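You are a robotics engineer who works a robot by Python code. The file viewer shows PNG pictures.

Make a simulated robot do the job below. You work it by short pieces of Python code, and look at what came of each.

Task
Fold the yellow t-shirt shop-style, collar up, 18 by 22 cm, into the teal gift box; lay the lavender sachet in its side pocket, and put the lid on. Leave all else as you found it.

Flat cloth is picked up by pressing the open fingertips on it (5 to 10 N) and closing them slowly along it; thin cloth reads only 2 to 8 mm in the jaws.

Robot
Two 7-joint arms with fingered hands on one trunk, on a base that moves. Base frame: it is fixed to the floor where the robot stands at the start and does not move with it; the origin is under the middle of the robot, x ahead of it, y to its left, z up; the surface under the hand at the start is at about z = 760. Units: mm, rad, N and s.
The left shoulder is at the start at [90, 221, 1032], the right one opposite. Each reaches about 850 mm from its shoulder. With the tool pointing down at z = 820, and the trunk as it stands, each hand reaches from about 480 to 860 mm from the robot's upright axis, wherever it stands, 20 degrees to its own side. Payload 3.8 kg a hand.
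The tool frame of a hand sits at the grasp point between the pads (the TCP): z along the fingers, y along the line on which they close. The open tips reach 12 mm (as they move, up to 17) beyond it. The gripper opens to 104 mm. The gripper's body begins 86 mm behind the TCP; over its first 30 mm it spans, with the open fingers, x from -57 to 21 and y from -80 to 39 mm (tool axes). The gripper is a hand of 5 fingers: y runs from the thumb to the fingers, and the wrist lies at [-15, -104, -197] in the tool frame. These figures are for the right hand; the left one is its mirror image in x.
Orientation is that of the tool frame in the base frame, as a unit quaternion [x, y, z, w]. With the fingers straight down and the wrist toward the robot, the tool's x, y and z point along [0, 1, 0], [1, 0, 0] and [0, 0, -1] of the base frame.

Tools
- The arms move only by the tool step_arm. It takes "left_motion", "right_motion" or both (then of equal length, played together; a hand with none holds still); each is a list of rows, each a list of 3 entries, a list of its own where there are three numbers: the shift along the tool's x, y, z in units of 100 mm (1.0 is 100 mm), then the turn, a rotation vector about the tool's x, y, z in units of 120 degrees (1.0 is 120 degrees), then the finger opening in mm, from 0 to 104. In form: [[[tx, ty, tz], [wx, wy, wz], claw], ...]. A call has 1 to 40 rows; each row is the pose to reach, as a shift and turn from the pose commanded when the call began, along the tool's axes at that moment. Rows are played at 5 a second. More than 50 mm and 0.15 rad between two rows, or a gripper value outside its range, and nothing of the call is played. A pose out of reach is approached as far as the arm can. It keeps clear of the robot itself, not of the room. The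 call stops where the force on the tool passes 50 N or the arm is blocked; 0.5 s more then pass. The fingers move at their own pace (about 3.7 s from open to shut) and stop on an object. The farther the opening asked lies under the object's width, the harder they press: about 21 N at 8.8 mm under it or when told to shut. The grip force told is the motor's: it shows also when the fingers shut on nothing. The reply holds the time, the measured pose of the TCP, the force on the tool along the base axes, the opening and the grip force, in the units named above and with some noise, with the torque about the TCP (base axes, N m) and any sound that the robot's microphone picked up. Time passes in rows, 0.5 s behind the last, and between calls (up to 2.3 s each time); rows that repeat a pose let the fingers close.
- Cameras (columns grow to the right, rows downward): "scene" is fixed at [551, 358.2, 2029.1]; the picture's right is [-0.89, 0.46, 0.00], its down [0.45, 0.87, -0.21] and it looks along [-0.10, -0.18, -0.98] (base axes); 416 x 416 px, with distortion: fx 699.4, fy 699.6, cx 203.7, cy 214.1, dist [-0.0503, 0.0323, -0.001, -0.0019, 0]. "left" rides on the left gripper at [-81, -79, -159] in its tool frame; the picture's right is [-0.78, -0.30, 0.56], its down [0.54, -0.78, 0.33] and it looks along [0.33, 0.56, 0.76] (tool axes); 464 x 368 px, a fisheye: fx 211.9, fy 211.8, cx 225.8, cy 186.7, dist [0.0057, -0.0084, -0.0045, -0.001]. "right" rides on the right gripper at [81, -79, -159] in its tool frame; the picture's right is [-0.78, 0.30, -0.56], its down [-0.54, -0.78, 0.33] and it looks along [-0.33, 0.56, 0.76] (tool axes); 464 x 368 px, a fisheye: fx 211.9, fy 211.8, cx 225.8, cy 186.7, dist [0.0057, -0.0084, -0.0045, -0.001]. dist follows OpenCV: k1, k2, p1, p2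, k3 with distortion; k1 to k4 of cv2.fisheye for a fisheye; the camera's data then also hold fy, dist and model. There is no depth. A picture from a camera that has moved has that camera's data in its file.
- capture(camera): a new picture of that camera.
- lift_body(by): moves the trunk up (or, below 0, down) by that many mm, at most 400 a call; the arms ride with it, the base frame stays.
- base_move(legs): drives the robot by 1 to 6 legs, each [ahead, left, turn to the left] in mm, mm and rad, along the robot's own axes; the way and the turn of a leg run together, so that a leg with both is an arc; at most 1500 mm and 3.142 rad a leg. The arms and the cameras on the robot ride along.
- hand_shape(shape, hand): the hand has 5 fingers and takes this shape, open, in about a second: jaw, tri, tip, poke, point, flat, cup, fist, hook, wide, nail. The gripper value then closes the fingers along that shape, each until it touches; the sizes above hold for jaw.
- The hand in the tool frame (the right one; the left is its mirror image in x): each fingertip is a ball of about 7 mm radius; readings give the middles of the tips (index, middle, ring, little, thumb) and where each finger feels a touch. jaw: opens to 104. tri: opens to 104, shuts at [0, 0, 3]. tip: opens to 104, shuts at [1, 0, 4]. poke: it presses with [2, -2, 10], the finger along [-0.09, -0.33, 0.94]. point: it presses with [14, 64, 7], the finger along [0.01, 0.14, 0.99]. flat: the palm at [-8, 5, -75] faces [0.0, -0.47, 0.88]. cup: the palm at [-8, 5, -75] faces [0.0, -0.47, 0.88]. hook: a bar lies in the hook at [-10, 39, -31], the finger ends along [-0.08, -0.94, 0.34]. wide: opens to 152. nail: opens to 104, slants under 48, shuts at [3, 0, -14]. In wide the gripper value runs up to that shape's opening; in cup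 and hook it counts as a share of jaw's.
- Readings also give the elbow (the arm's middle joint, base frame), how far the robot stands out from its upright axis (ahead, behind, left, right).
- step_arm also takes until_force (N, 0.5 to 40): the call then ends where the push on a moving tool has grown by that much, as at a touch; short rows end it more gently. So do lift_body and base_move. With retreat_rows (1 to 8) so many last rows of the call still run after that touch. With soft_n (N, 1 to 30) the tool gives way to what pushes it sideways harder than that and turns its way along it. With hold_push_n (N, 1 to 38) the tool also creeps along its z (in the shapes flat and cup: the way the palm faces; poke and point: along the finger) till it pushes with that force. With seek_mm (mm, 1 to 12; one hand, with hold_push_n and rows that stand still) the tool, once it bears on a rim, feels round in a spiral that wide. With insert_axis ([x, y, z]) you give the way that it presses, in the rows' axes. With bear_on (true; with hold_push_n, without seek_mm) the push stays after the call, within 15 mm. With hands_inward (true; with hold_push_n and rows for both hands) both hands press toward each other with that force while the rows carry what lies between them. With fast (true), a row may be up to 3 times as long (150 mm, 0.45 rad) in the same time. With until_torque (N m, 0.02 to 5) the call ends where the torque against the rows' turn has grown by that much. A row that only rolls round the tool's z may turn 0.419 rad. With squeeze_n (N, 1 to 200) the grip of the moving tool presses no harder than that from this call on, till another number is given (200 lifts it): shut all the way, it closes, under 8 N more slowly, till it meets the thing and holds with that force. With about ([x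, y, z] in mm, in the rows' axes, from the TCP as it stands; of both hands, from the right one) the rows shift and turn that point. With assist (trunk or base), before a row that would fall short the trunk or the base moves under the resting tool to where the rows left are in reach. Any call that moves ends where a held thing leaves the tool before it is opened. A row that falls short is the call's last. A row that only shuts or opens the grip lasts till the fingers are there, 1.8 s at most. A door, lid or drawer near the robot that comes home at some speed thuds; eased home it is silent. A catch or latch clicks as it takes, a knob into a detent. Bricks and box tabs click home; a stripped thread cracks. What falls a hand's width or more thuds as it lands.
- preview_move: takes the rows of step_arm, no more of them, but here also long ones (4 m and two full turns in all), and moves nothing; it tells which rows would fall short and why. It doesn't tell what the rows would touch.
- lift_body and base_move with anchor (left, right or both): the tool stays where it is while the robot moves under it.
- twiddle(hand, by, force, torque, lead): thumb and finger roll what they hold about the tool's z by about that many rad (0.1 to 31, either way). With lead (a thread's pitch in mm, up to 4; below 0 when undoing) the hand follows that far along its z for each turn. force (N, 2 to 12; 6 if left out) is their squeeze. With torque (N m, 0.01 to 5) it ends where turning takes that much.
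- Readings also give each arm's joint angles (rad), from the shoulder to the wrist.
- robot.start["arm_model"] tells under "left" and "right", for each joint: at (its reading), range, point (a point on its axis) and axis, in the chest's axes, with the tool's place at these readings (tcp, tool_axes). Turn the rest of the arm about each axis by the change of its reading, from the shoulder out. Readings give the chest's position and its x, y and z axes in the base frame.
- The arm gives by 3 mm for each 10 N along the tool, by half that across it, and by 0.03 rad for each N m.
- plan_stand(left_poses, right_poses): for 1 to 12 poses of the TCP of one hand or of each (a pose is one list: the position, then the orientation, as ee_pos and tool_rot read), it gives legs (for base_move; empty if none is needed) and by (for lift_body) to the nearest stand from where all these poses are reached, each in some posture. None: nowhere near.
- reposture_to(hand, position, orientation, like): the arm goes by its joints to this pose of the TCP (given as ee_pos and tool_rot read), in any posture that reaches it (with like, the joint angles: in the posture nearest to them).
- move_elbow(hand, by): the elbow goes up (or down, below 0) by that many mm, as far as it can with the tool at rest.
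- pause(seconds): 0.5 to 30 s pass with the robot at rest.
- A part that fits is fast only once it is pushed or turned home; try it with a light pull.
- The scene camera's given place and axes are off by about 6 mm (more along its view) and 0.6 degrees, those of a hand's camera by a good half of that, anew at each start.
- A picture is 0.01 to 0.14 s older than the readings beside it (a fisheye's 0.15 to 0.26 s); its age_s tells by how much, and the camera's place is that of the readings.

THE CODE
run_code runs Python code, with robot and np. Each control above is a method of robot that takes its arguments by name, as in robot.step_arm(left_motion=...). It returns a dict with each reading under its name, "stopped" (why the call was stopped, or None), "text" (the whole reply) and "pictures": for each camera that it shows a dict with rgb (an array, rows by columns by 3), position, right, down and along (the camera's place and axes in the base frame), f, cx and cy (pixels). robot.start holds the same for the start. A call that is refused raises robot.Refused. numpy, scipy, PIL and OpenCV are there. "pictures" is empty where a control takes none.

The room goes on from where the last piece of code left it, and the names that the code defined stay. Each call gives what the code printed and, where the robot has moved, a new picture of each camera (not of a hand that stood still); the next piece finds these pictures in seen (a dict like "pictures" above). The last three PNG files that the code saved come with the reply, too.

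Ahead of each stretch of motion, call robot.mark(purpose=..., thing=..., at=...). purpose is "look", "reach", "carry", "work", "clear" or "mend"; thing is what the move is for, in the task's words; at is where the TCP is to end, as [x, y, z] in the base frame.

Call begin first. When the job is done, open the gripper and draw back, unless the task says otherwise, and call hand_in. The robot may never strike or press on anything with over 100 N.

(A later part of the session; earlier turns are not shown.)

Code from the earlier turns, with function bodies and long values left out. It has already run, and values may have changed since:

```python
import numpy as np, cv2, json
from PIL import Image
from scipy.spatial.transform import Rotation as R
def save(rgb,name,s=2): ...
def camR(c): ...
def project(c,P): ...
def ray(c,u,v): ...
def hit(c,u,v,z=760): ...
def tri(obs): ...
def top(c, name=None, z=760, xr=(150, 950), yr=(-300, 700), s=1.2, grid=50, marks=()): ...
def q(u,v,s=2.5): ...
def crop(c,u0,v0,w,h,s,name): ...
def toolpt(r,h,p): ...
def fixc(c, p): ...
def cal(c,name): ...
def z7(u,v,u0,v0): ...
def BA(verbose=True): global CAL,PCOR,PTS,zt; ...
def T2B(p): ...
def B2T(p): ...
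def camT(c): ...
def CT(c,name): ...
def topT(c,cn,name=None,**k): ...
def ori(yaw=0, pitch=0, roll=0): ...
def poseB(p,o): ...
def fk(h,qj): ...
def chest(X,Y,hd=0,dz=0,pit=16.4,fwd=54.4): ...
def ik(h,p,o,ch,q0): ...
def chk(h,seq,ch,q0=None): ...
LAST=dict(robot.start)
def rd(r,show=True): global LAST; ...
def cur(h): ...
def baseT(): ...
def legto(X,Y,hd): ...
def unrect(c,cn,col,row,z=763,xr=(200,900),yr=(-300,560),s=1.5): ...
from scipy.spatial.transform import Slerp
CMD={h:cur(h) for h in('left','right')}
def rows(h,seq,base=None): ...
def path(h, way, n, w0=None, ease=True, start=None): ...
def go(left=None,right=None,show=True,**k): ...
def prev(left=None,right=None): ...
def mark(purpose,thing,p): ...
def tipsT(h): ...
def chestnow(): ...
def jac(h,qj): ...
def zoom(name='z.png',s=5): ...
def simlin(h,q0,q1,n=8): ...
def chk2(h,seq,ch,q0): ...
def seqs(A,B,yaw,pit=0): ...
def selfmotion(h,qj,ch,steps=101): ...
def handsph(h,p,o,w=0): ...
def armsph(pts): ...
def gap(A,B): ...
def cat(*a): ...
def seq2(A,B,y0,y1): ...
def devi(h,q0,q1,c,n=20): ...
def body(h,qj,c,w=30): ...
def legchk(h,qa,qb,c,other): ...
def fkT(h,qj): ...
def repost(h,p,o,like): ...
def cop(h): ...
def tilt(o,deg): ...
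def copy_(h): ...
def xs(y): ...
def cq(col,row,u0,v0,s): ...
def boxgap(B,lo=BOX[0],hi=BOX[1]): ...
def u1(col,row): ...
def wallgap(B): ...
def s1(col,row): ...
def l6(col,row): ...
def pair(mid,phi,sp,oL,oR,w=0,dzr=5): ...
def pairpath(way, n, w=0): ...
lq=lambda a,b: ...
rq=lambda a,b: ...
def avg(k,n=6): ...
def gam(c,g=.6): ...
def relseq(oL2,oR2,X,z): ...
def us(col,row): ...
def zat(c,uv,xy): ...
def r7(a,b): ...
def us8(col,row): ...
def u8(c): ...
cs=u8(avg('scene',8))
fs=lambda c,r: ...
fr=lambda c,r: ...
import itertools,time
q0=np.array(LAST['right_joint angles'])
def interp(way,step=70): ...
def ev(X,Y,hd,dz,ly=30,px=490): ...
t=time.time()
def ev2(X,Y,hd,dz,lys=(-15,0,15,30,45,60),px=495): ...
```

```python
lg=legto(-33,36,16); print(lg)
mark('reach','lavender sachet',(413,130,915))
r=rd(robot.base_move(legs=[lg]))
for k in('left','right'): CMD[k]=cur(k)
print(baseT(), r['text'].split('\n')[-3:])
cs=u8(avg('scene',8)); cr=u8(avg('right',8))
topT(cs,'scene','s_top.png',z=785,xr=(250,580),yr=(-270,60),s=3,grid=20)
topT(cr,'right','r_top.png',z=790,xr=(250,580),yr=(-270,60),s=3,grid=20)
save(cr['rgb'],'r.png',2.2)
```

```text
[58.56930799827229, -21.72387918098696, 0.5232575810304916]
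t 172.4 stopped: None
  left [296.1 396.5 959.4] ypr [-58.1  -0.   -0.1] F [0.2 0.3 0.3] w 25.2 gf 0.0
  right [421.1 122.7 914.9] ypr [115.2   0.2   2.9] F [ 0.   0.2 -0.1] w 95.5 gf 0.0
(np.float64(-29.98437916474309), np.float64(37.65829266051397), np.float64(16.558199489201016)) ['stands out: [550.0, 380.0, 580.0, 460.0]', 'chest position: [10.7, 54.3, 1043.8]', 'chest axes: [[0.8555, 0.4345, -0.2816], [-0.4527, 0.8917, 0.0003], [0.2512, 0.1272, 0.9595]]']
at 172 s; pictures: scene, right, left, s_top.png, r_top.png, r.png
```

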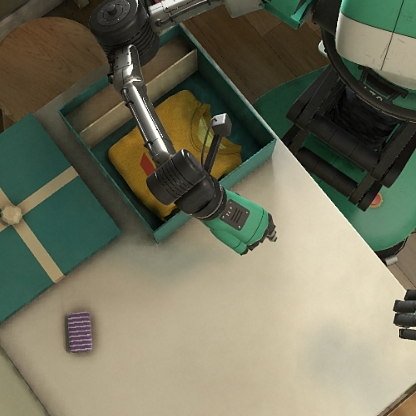

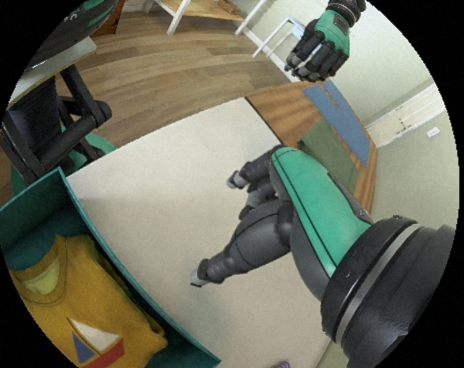

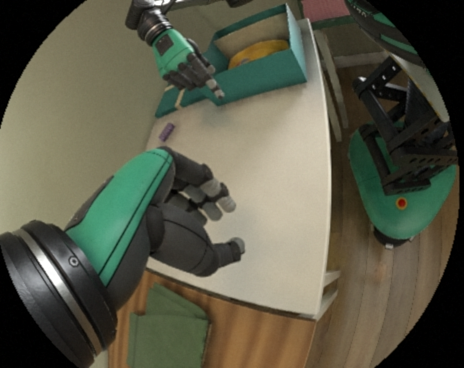

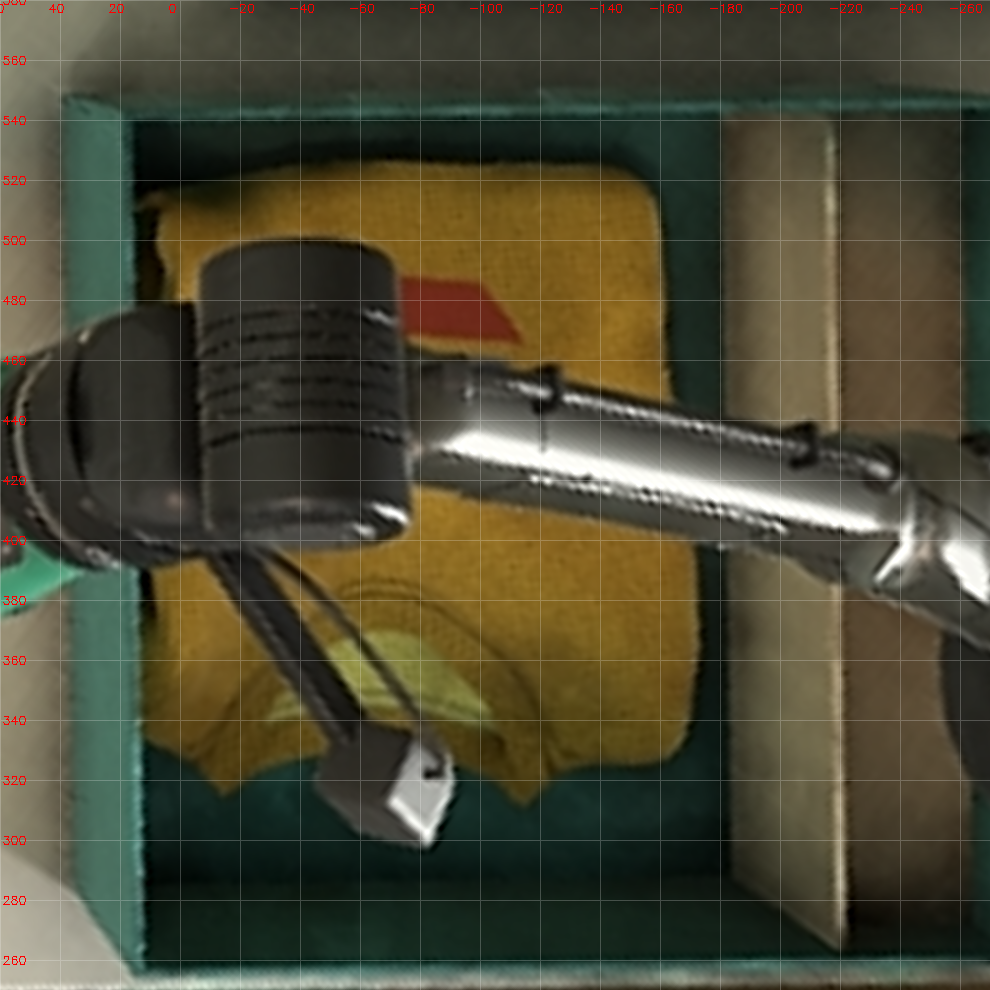

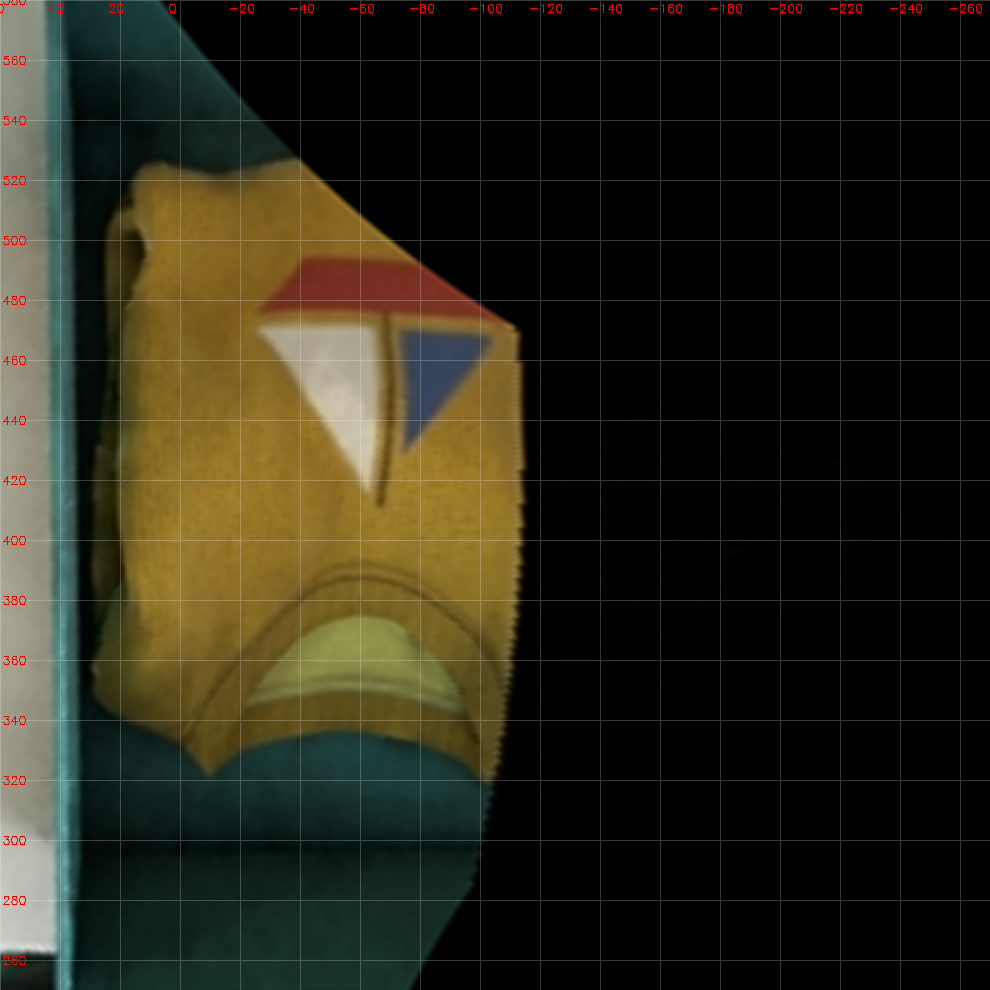

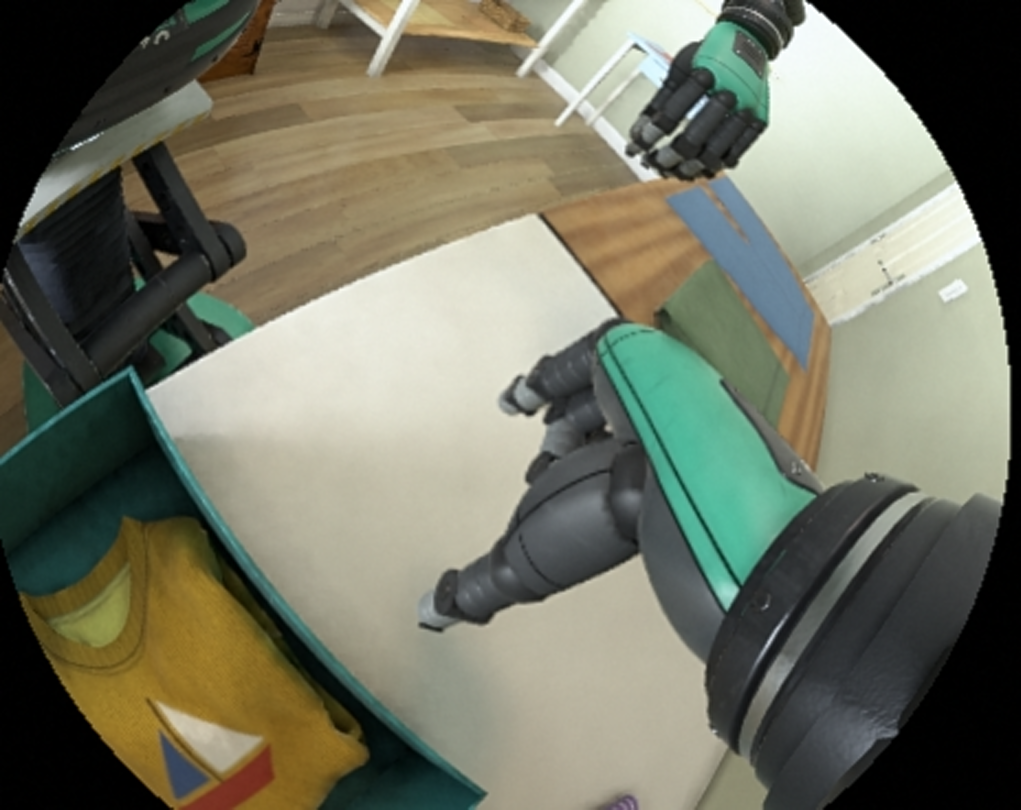

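```python
print(LAST['right_fingertips'], LAST['right_joint angles'])
sq=path('right',[((600,105,900),ori(85),92),((745,80,845),ori(58.7),90)],14,w0=95)
r=prev(right=sq)
if 'every row is in reach' in r['text']:
    mark('reach','lavender sachet',(751,81,780))
    r=go(right=sq)
    cs=u8(avg('scene',6)); cr=u8(avg('right',8))
    topT(cr,'right','r_top.png',z=783,xr=(680,820),yr=(10,150),s=6,grid=10)
    save(cr['rgb'],'r.png',2.2)
    print(LAST['right_fingertips'], LAST['right_joint angles'])
```

```text
[[-0.5, 50.1, 5.4], [-9.6, -4.3, -47.0], [-25.2, -7.0, -54.5], [-37.0, -8.5, -62.0], [-0.1, -54.1, 3.7]] [1.513, 0.675, -0.932, 1.85, 1.831, -1.529, -0.564]
every row is in reach
right fingertips at the last pose, as now bent (base frame): [[735.0, 262.0, 840.0], [724.0, 209.0, 892.0], [738.0, 200.0, 900.0], [749.0, 195.0, 907.0], [698.0, 165.0, 842.0]]
t 176.5 stopped: None
  left [296.4 396.6 959.2] ypr [-58.1  -0.   -0.1] F [0.4 0.  0.3] w 25.2 gf 0.1
  right [745.2  80.7 845.2] ypr [58.7 -0.2  0.2] F [-0.1  0.2 -0.1] w 88.2 gf 0.2
  > right joints allow a turn about the tool's z of: [1.745, -0.175]
[[0.1, 52.3, 3.1], [-9.6, -4.3, -47.0], [-25.2, -7.0, -54.5], [-35.7, -8.2, -61.6], [-0.8, -52.4, 2.3]] [1.662, 0.389, -0.99, 0.731, 1.384, -1.194, -0.531]
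at 177 s; pictures: scene, right, r_top.png, r.png
```

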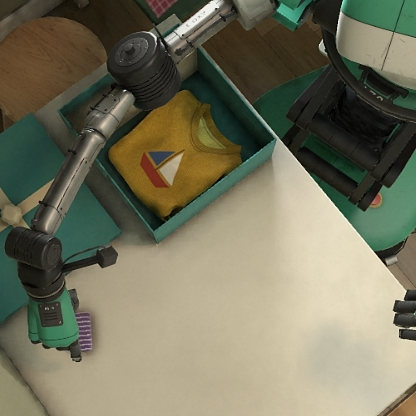

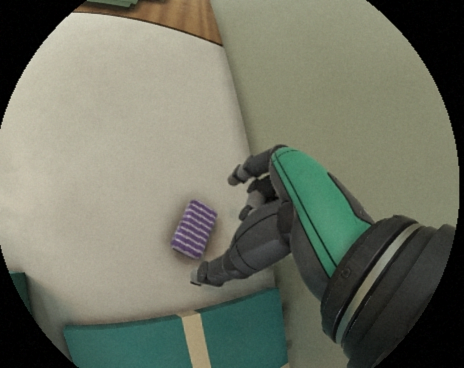

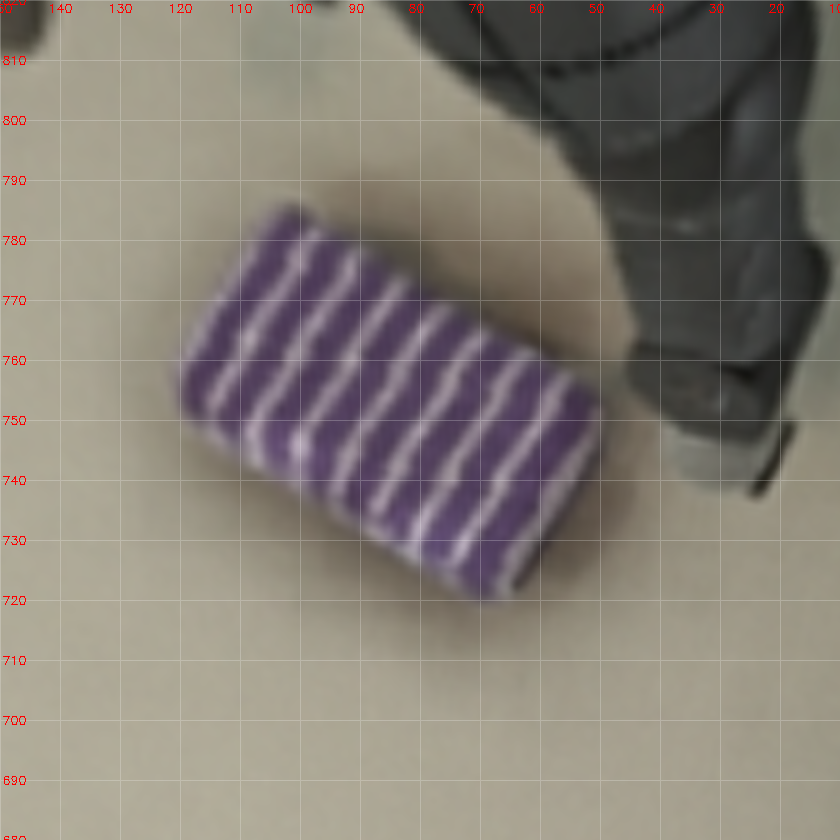

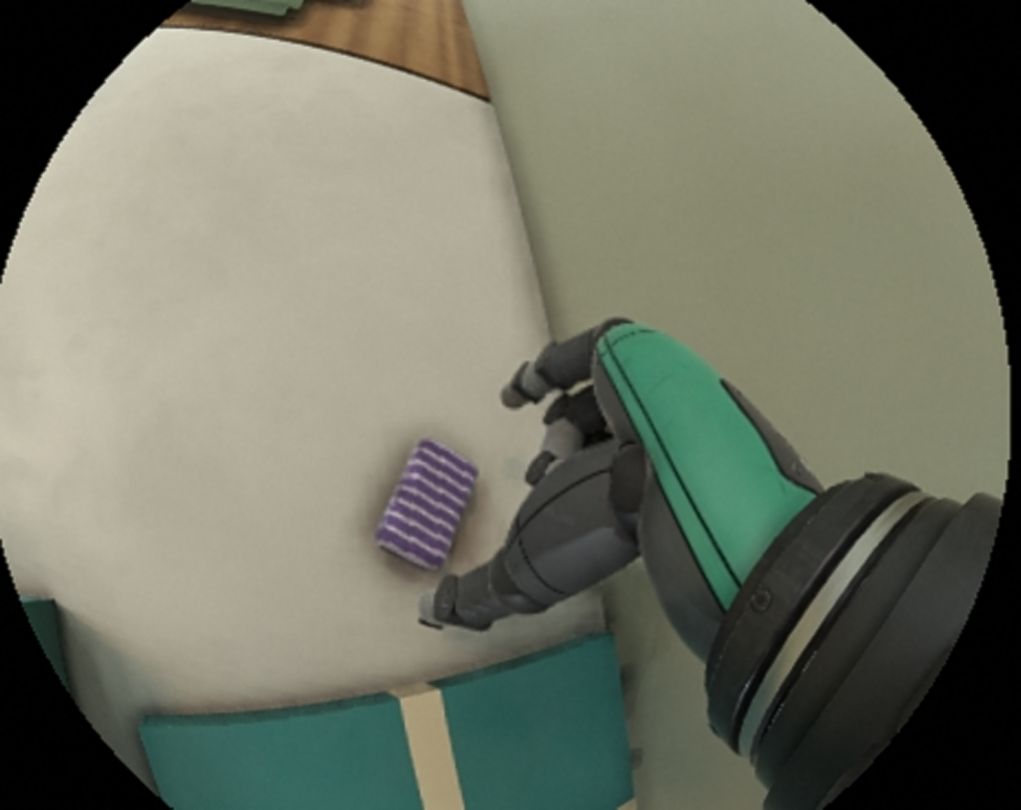

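```python
o=ori(58)
sq=path('right',[((752,83.5,815),o,88),((754,84.5,792),o,88)],5,w0=88)
mark('reach','lavender sachet',(754,84.5,777))
r=go(right=sq)
sq=[((754,84.5,z),o,88) for z in (787,782,777)]
r=go(right=sq,until_force=2.5)
cr=u8(avg('right',4)); save(cr['rgb'],'r.png',2.2)
print(tipsT('right').round(1))
```

```text
t 178.1 stopped: None
  left [296.3 396.6 959.3] ypr [-58.1  -0.   -0.1] F [ 0.7 -0.1  0.3] w 25.2 gf 0.1
  right [754.2  84.5 792.2] ypr [58.2 -0.   0.2] F [ 0.2 -0.2  0. ] w 86.1 gf 0.2
  > right joints allow a turn about the tool's z of: [1.745, 0.0]
t 179.3 stopped: None
  left [296.3 396.6 959.3] ypr [-58.1  -0.   -0.1] F [0.5 0.  0.3] w 25.2 gf 0.1
  right [754.3  84.  776.9] ypr [58.1 -0.   0.2] F [ 0.2 -0.2 -0.3] w 86.1 gf 0.1
  > right joints allow a turn about the tool's z of: [1.745, 0.0]
[[780.5 127.7 773. ]
 [760.4  75.2 823.9]
 [772.2  64.6 831.3]
 [780.5  58.1 838.4]
 [726.5  39.8 773.5]]
at 179 s; pictures: scene, right, r.png
```

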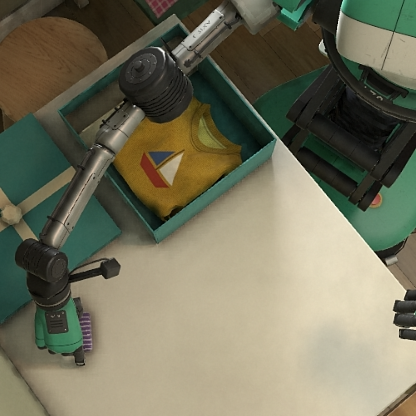

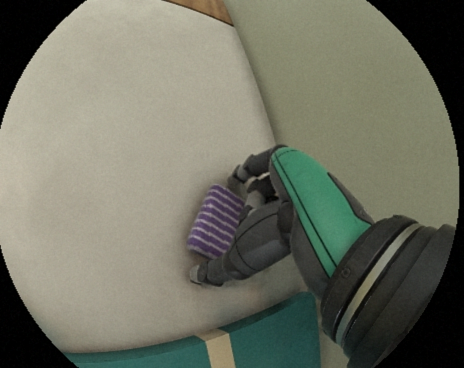

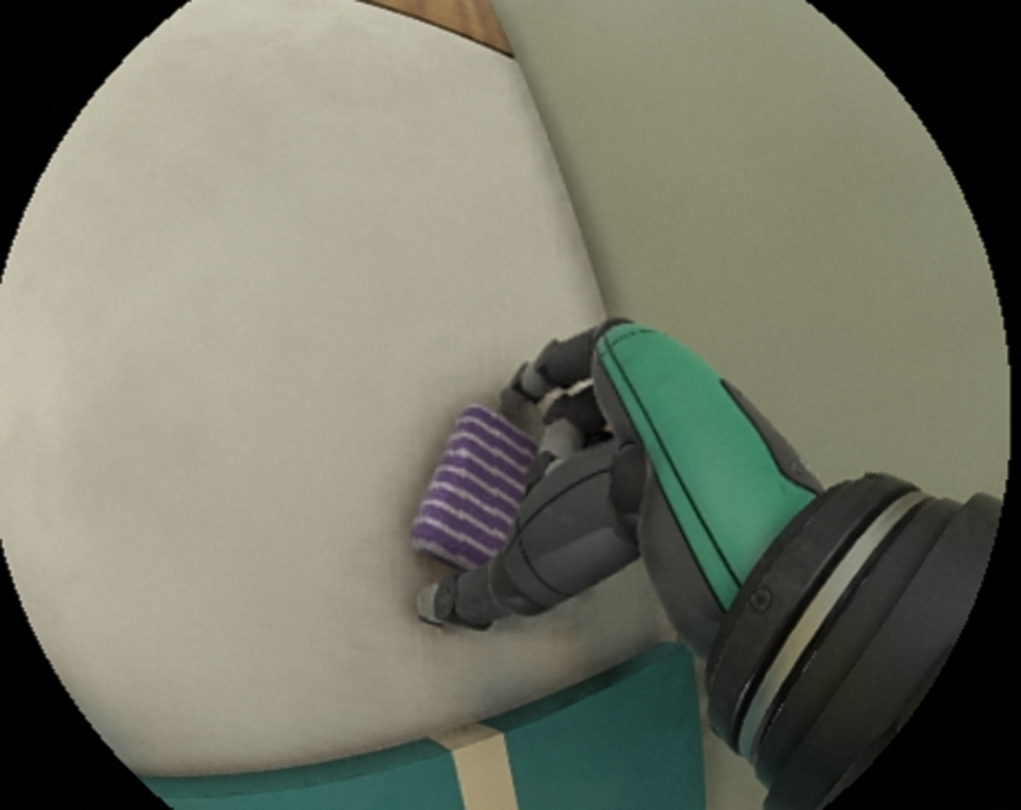

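```python
cr=u8(avg('right',8))
topT(cr,'right','r_top.png',z=783,xr=(680,820),yr=(10,150),s=6,grid=10)
Rr=CT(cr,'right'); print(Rr['position'])
im=crop(cr,170,150,110,150,7,None).copy()
for t_ in tipsT('right')[[0,4]]:
    u,v=project(Rr,t_); cv2.circle(im,(int((u-170+.5)*7),int((v-150+.5)*7)),5,(255,0,0),-1)
Image.fromarray(im).save('rc.png')
```

```text
[649.33321854  59.65539059 936.92566909]
at 179 s; pictures: r_top.png, rc.png
```

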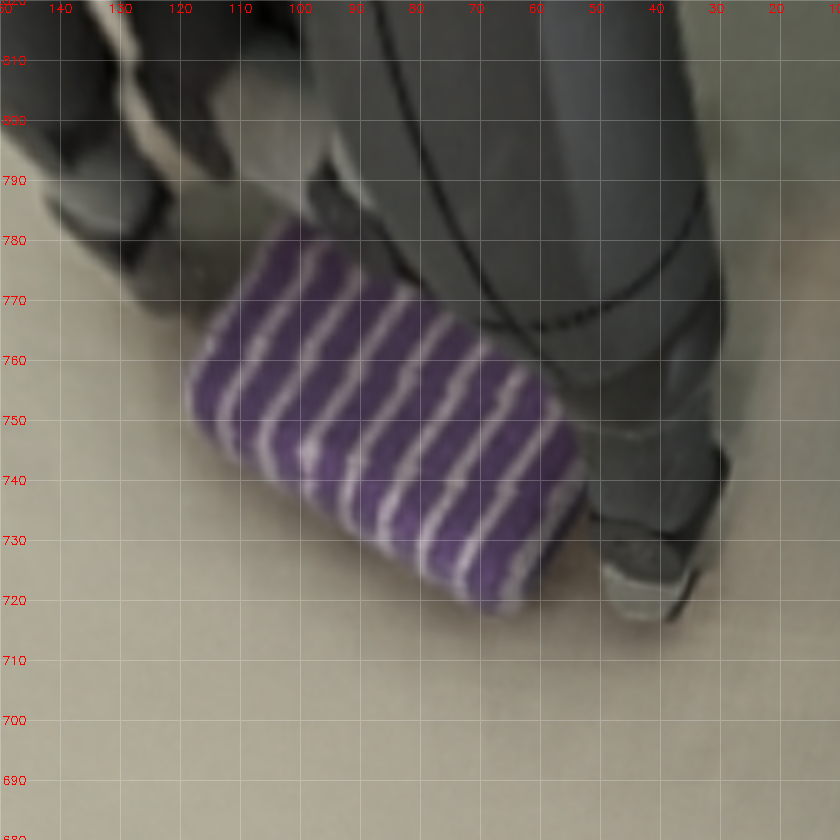

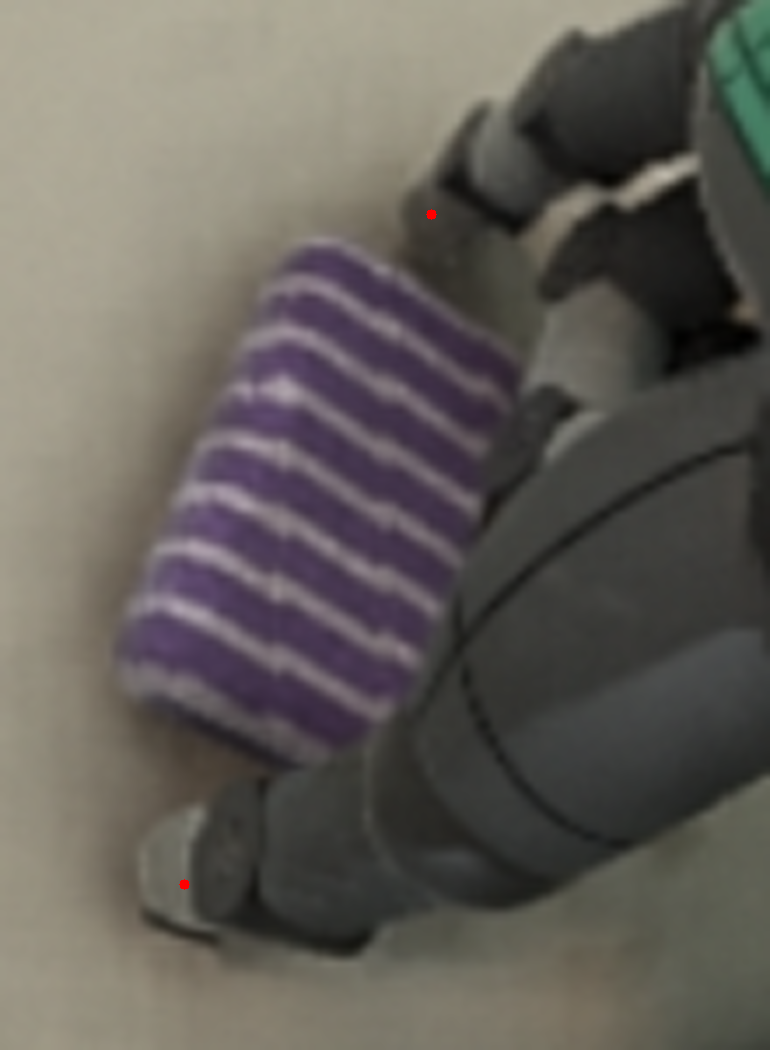

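```python
o=ori(58)
sq=[((755.5,83.7,775),o,88),((756.5,83,773),o,88),((756.5,83,771),o,88),((756.5,83,769),o,88)]
r=go(right=sq,until_force=1.2)
print(tipsT('right').round(1))
p,_=cur('right'); print(r['text'])
```

```text
t 180.3 stopped: stopped in row 3 (right hand): the force on the tool changed by as much as was asked; the commanded pose now lies on the row's line, as far along as the tool got
  left [296.3 396.7 959.2] ypr [-58.1  -0.   -0.1] F [0.6 0.1 0.2] w 25.2 gf 0.0
  right [755.9  84.3 776.4] ypr [58.2 -0.   0.2] F [0.  0.  0.1] w 85.8 gf 0.1
  > right joints allow a turn about the tool's z of: [1.571, 0.0]
  > stopped in row 3 (right hand): the force on the tool changed by as much as was asked; the commanded pose now lies on the row's line, as far along as the tool got
[[781.9 128.  772.5]
 [762.   75.5 823.4]
 [773.8  65.  830.8]
 [782.2  58.4 837.9]
 [728.1  40.1 773. ]]
t: 180.3
left_ee_pos: [218.3, 444.4, 959.2]
left_tool_rot: [0.932, 0.362, -0.001, 0.0]
left_force: [0.6, 0.2, 0.2]
left_torque: [0.0, 0.1, -0.04]
left_gripper_width: 25.2
left_finger_force: 0.0
left_shape: jaw
left_fingertips: [[-6.1, 19.1, 4.1], [11.2, 18.9, 4.0], [26.3, 19.5, -0.4], [42.3, 22.1, -11.8], [0.7, -19.9, 2.3]]
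left_joint angles: [1.761, 1.524, -1.089, 2.101, 2.171, -1.393, -0.654]
left_elbow: [-150.0, 546.9, 1044.0]
right_ee_pos: [727.5, 221.9, 776.4]
right_tool_rot: [0.184, 0.983, 0.0, -0.002]
right_force: [0.0, 0.0, 0.1]
right_torque: [0.01, -0.02, -0.01]
right_gripper_width: 85.8
right_finger_force: 0.1
right_shape: tip
right_fingertips: [[0.9, 50.9, 3.9], [-9.6, -4.3, -47.0], [-25.2, -7.0, -54.5], [-35.7, -8.2, -61.6], [0.3, -52.2, 3.4]]
right_joint angles: [1.597, 0.291, -0.963, 0.532, 1.375, -1.082, -0.667]
right_elbow: [423.0, -52.1, 977.0]
right joints allow a turn about the tool's z of: [1.571, 0.0]
trunk travel left (down, up): [-126.0, 330.0]
robot x, y, heading: [-36.5, 31.5, 0.474]
stands out: [820.0, 380.0, 580.0, 350.0]
chest position: [10.1, 54.6, 1044.6]
chest axes: [[0.8563, 0.4337, -0.2805], [-0.4518, 0.8921, -0.0001], [0.2502, 0.1268, 0.9599]]
stopped in row 3 (right hand): the force on the tool changed by as much as was asked; the commanded pose now lies on the row's line, as far along as the tool got
at 180 s; pictures: scene
```

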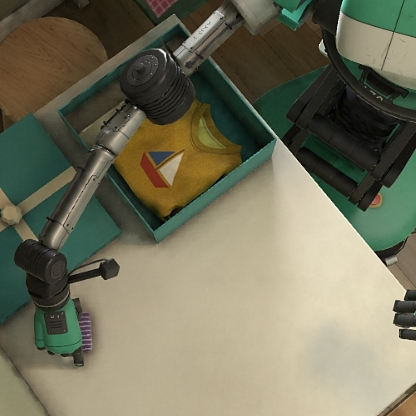

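```python
p,o=CMD['right']
mark('reach','lavender sachet',p)
r=go(right=[(p,o,45),(p,o,45)],squeeze_n=8)
print(LAST['right_fingertips'],[ (k,v) for k,v in r.items() if 'touch' in k])
cr=u8(avg('right',6)); crop(cr,170,150,110,150,7,'rc.png')
```

```text
t 181.9 stopped: None
  left [296.1 396.6 959.3] ypr [-58.1  -0.   -0.1] F [ 0.7 -0.1  0.3] w 25.2 gf 0.1
  right [756.7  84.3 777.2] ypr [58.2  0.2  0.2] F [0.2 0.7 2.8] w 65.1 gf 7.9
  > right joints allow a turn about the tool's z of: [1.571, 0.0]
[[0.0, 39.6, 3.7], [-9.0, -3.8, -54.5], [-25.2, -6.8, -61.0], [-35.8, -7.3, -67.0], [0.1, -39.5, 2.9]] [('right_touch', [[0.8, 37.6, 6.1], None, None, None, [0.1, -34.5, 3.3]])]
at 182 s; pictures: scene, right, rc.png
```

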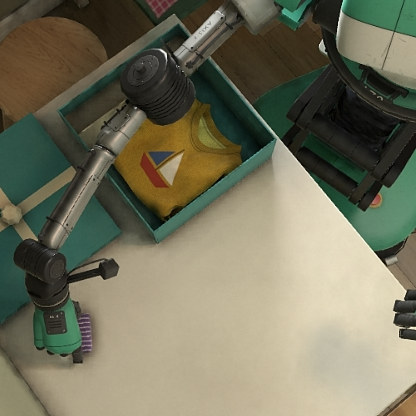

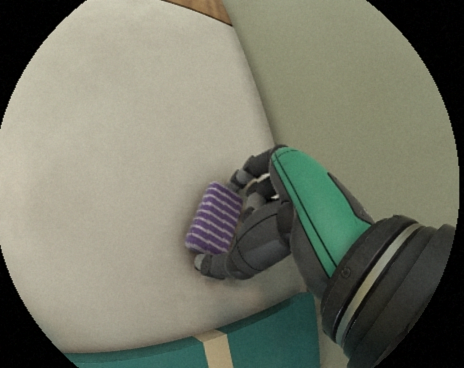

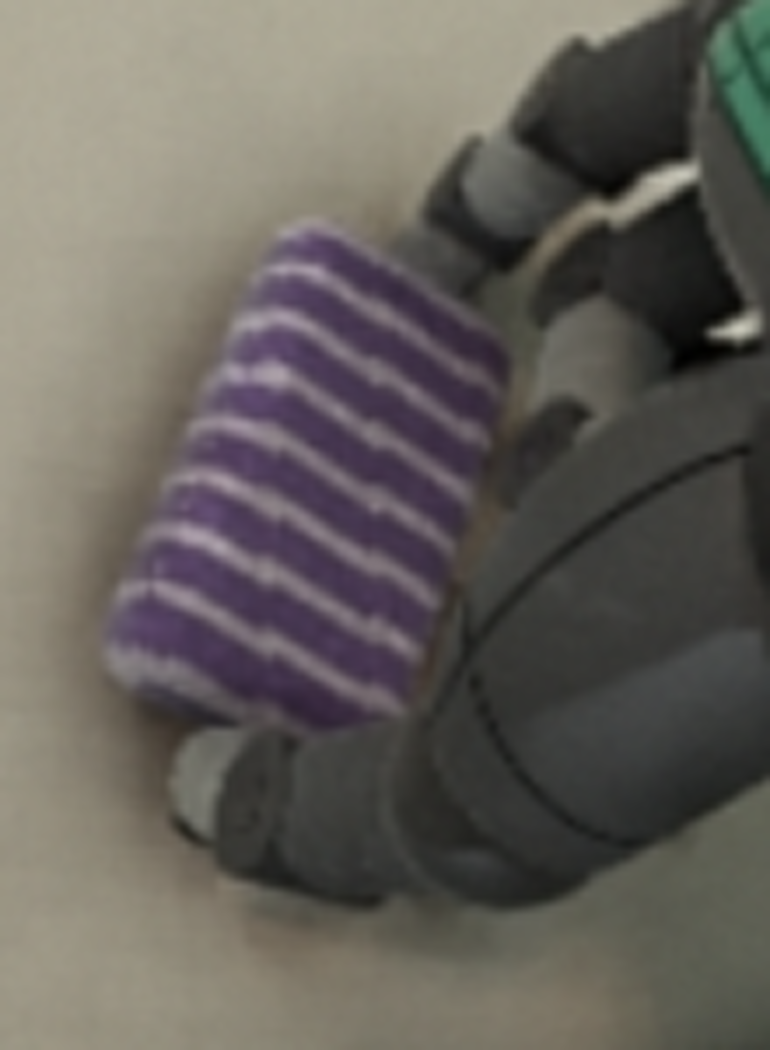

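```python
p,o=CMD['right']
sq=path('right',[((754,82,805),o,45),((715,40,890),ori(50),45),((600,-110,918),ori(22),45),((502,-213,905),ori(1),45)],24,w0=45)
r=prev(right=sq)
if 'every row is in reach' in r['text']:
    mark('carry','lavender sachet',(500,-215,838))
    r=go(right=sq)
    print(LAST['right_fingertips'], LAST['right_joint angles'],r.get('right_touch'))
    cs=u8(avg('scene',6)); cr=u8(avg('right',8)); cl=u8(avg('left',4))
    topT(cr,'right','r_top.png',z=862,xr=(400,600),yr=(-290,-90),s=5,grid=10)
    save(cr['rgb'],'r.png',2.2)
    crop(cs,30,0,190,170,5.5,'sc.png')
```

```text
every row is in reach
right fingertips at the last pose, as now bent (base frame): [[570.0, -109.0, 900.0], [529.0, -127.0, 958.0], [529.0, -143.0, 966.0], [530.0, -154.0, 971.0], [492.0, -125.0, 901.0]]
t 184.3 stopped: stopped in row 10 (right hand): the held thing left the tool; the commanded pose is now the measured one
  left [296.1 396.3 959.5] ypr [-58.1  -0.   -0.1] F [ 0.2 -0.   0.1] w 25.2 gf 0.0
  right [691.3   9.9 900.6] ypr [43.   0.1 -0.3] F [-0.2  0.  -0.5] w 44.4 gf 0.0
  > right joints allow a turn about the tool's z of: [2.269, -1.047]
  > stopped in row 10 (right hand): the held thing left the tool; the commanded pose is now the measured one
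[[0.4, 28.7, 3.8], [-8.3, -3.9, -50.7], [-25.2, -6.8, -58.8], [-36.1, -7.1, -64.7], [-0.3, -30.2, 2.5]] [1.571, 0.773, -0.942, 1.384, 1.255, -1.293, 0.021] None
at 184 s; pictures: scene, right, r_top.png, r.png, sc.png
```

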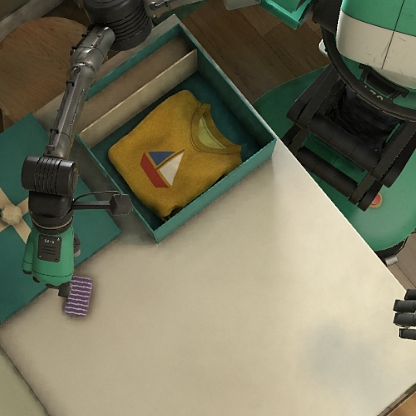

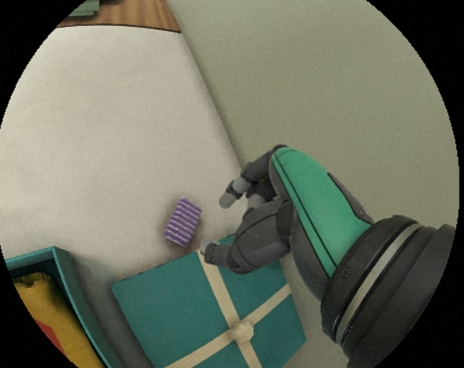

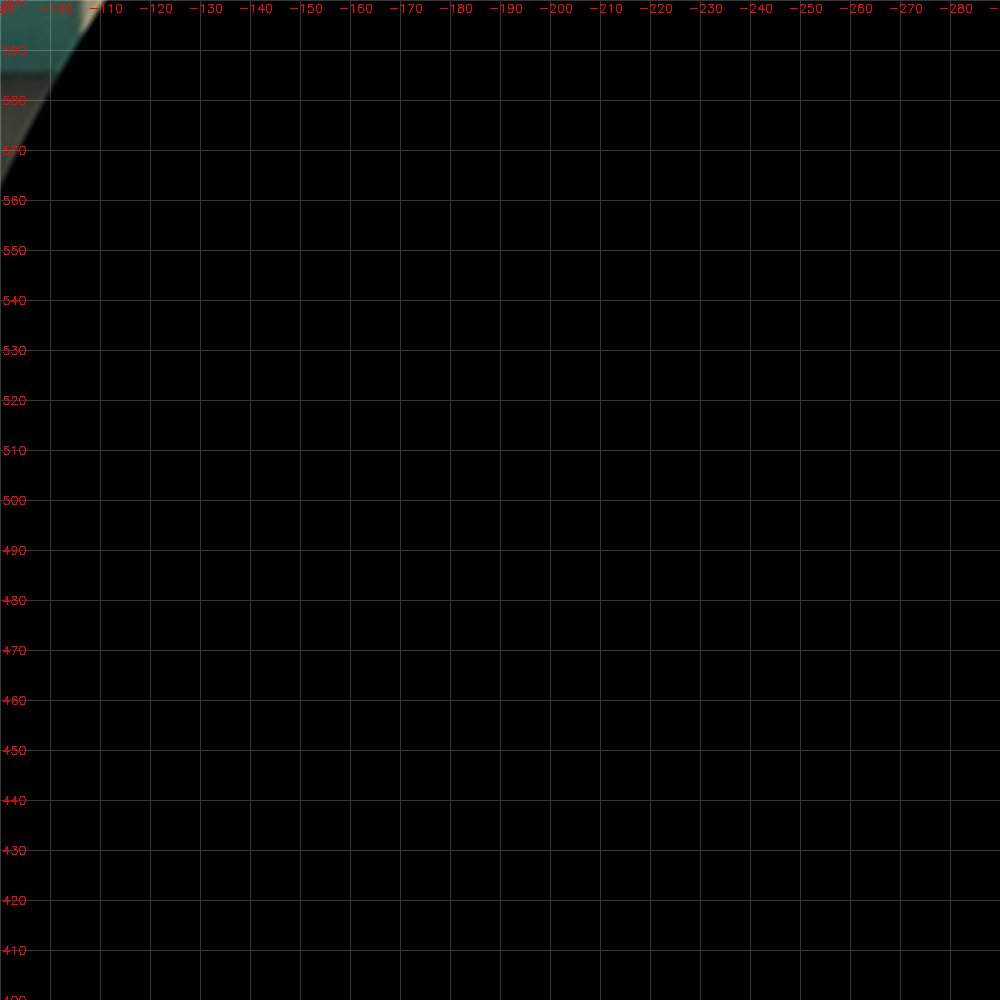

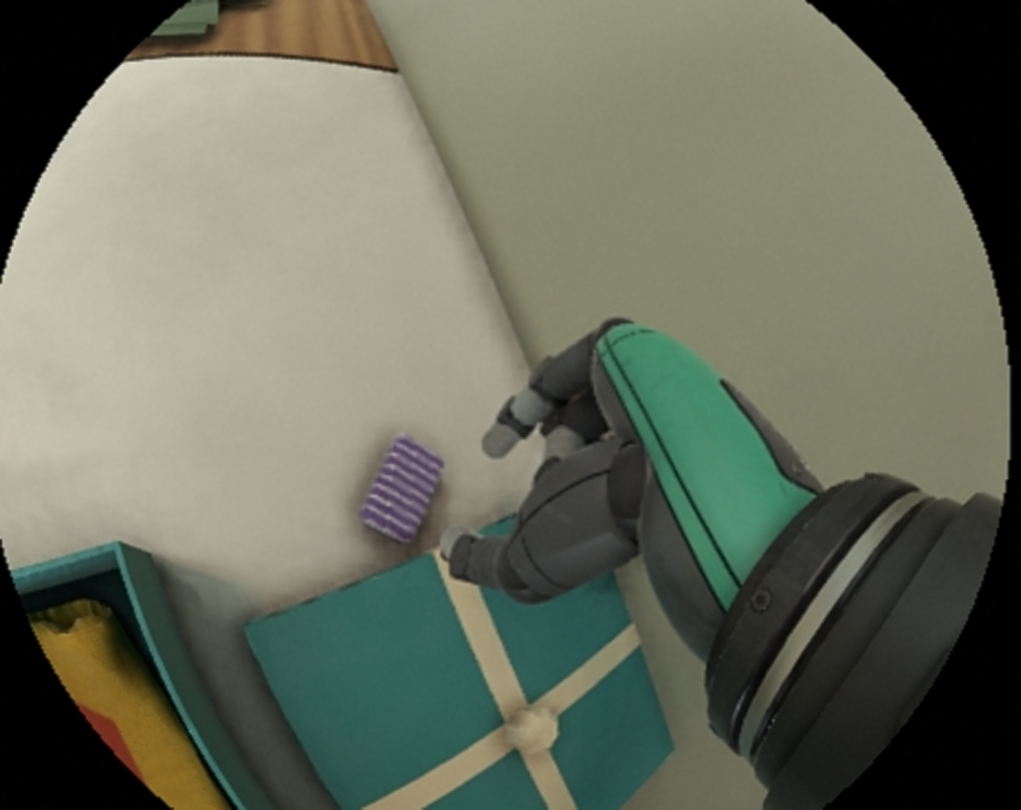

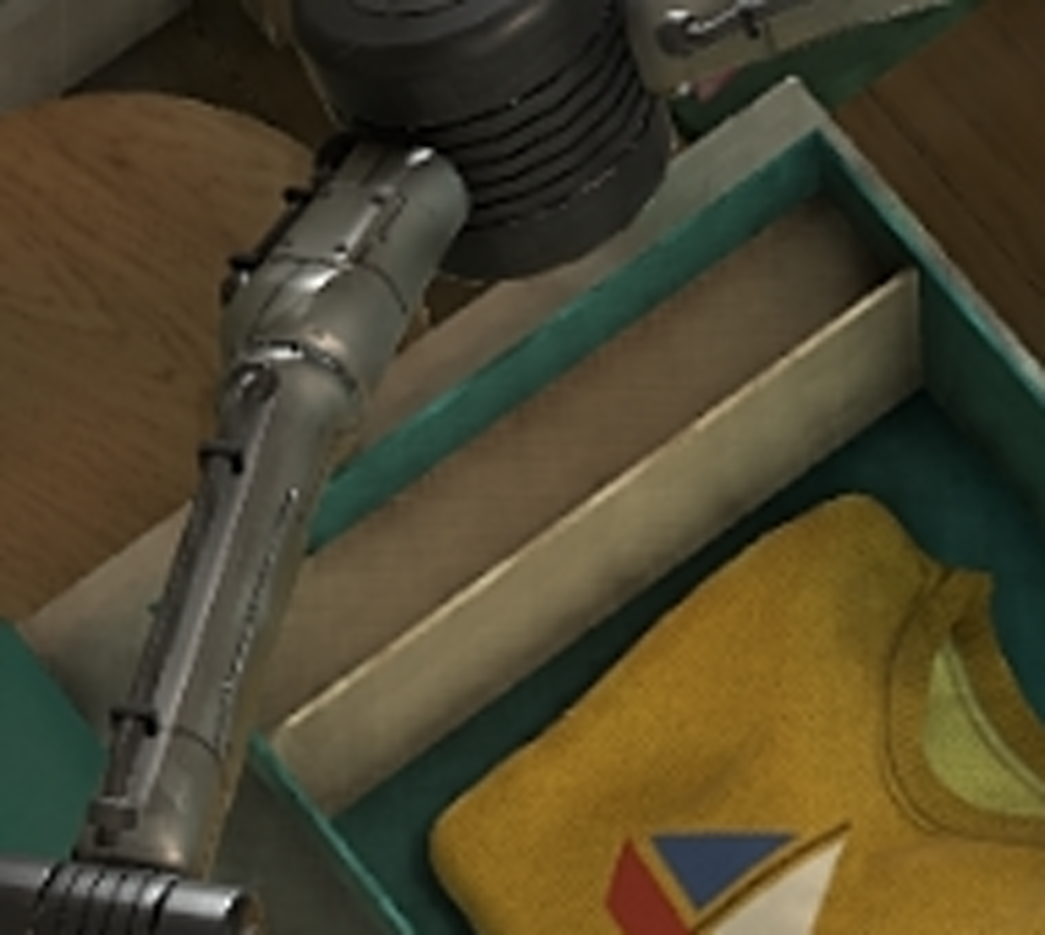

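```python
print(r['text'].split('\n')[-3:])
cs=u8(avg('scene',10)); cr=u8(avg('right',10)); crA=cr; csA=cs
topT(cs,'scene','s_top.png',z=781,xr=(660,800),yr=(-50,90),s=6,grid=10)
topT(cr,'right','r_top.png',z=781,xr=(660,800),yr=(-50,90),s=6,grid=10)
topT(cr,'right','r_top2.png',z=788,xr=(570,890),yr=(-320,20),s=3,grid=20)
print(CT(cr,'right')['position'])
```

```text
['chest position: [9.8, 53.7, 1044.8]', 'chest axes: [[0.8564, 0.4339, -0.2797], [-0.4519, 0.8921, 0.0002], [0.2496, 0.1262, 0.9601]]', 'stopped in row 10 (right hand): the held thing left the tool; the commanded pose is now the measured one']
[ 581.71505668   14.5967771  1059.57062849]
at 184 s; pictures: s_top.png, r_top.png, r_top2.png
```

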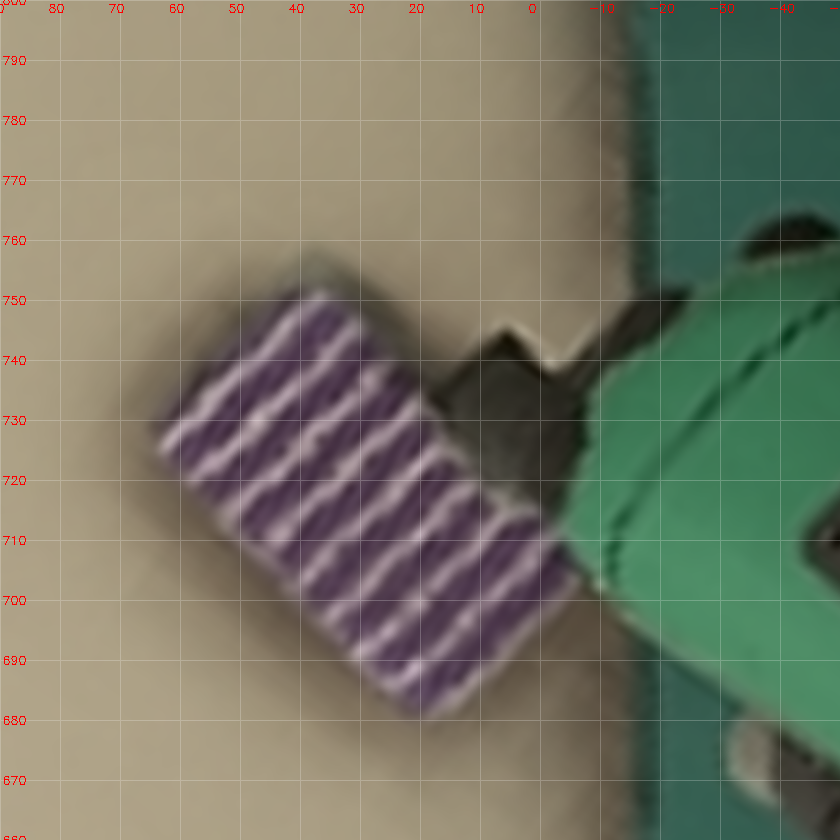

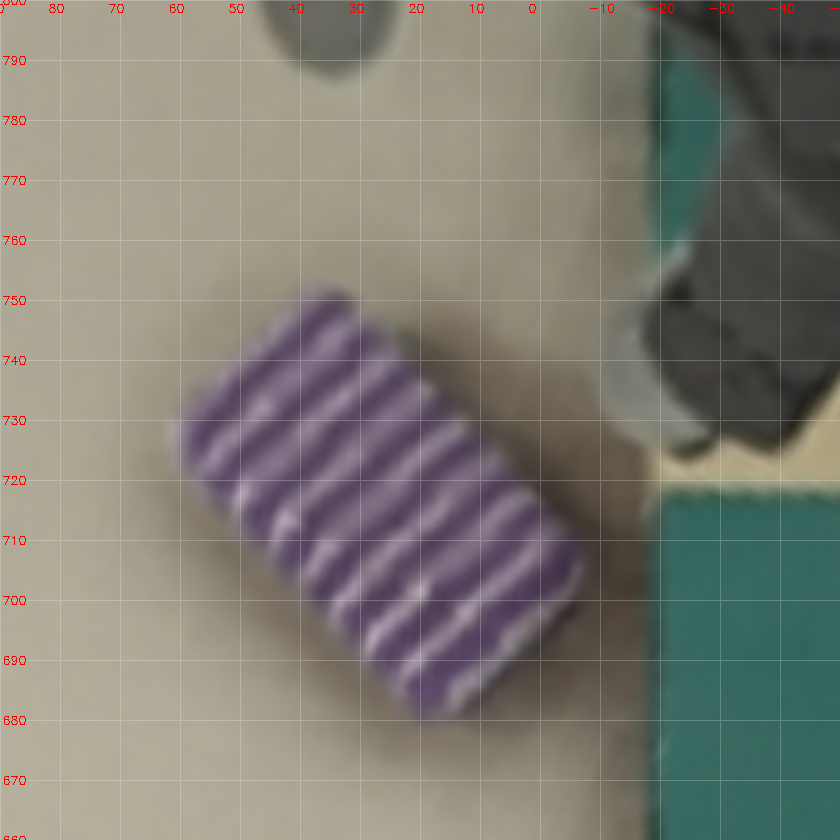

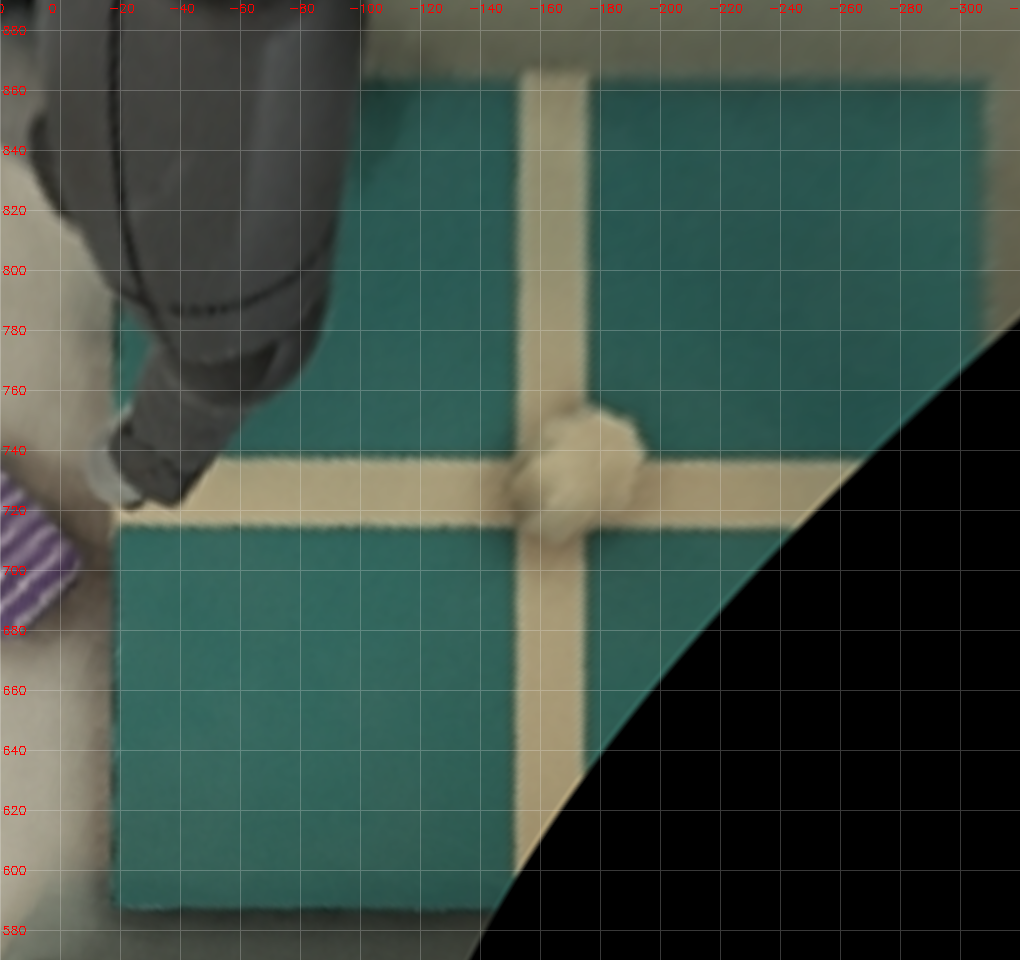

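```python
mark('mend','lavender sachet',(719,29,777))
r=rd(robot.hand_shape(shape='tri',hand='right'))
CMD['right']=cur('right')
print(LAST['right_fingertips'])
cr=u8(avg('right',6)); save(cr['rgb'],'r.png',2.2)
```

```text
t 185.2 stopped: None
  left [296.4 396.5 959.3] ypr [-58.1  -0.   -0.1] F [ 0.2 -0.1  0.4] w 25.2 gf 0.1
  right [691.3   9.9 900.1] ypr [43.1 -0.1 -0.1] F [-0.4  0.3  0. ] w 94.8 gf 0.0
[[6.8, 53.8, 4.0], [-8.8, 55.9, 3.4], [-24.8, -6.6, -56.1], [-37.0, -7.9, -61.0], [0.1, -56.8, 2.2]]
at 187 s; pictures: scene, right, r.png
```

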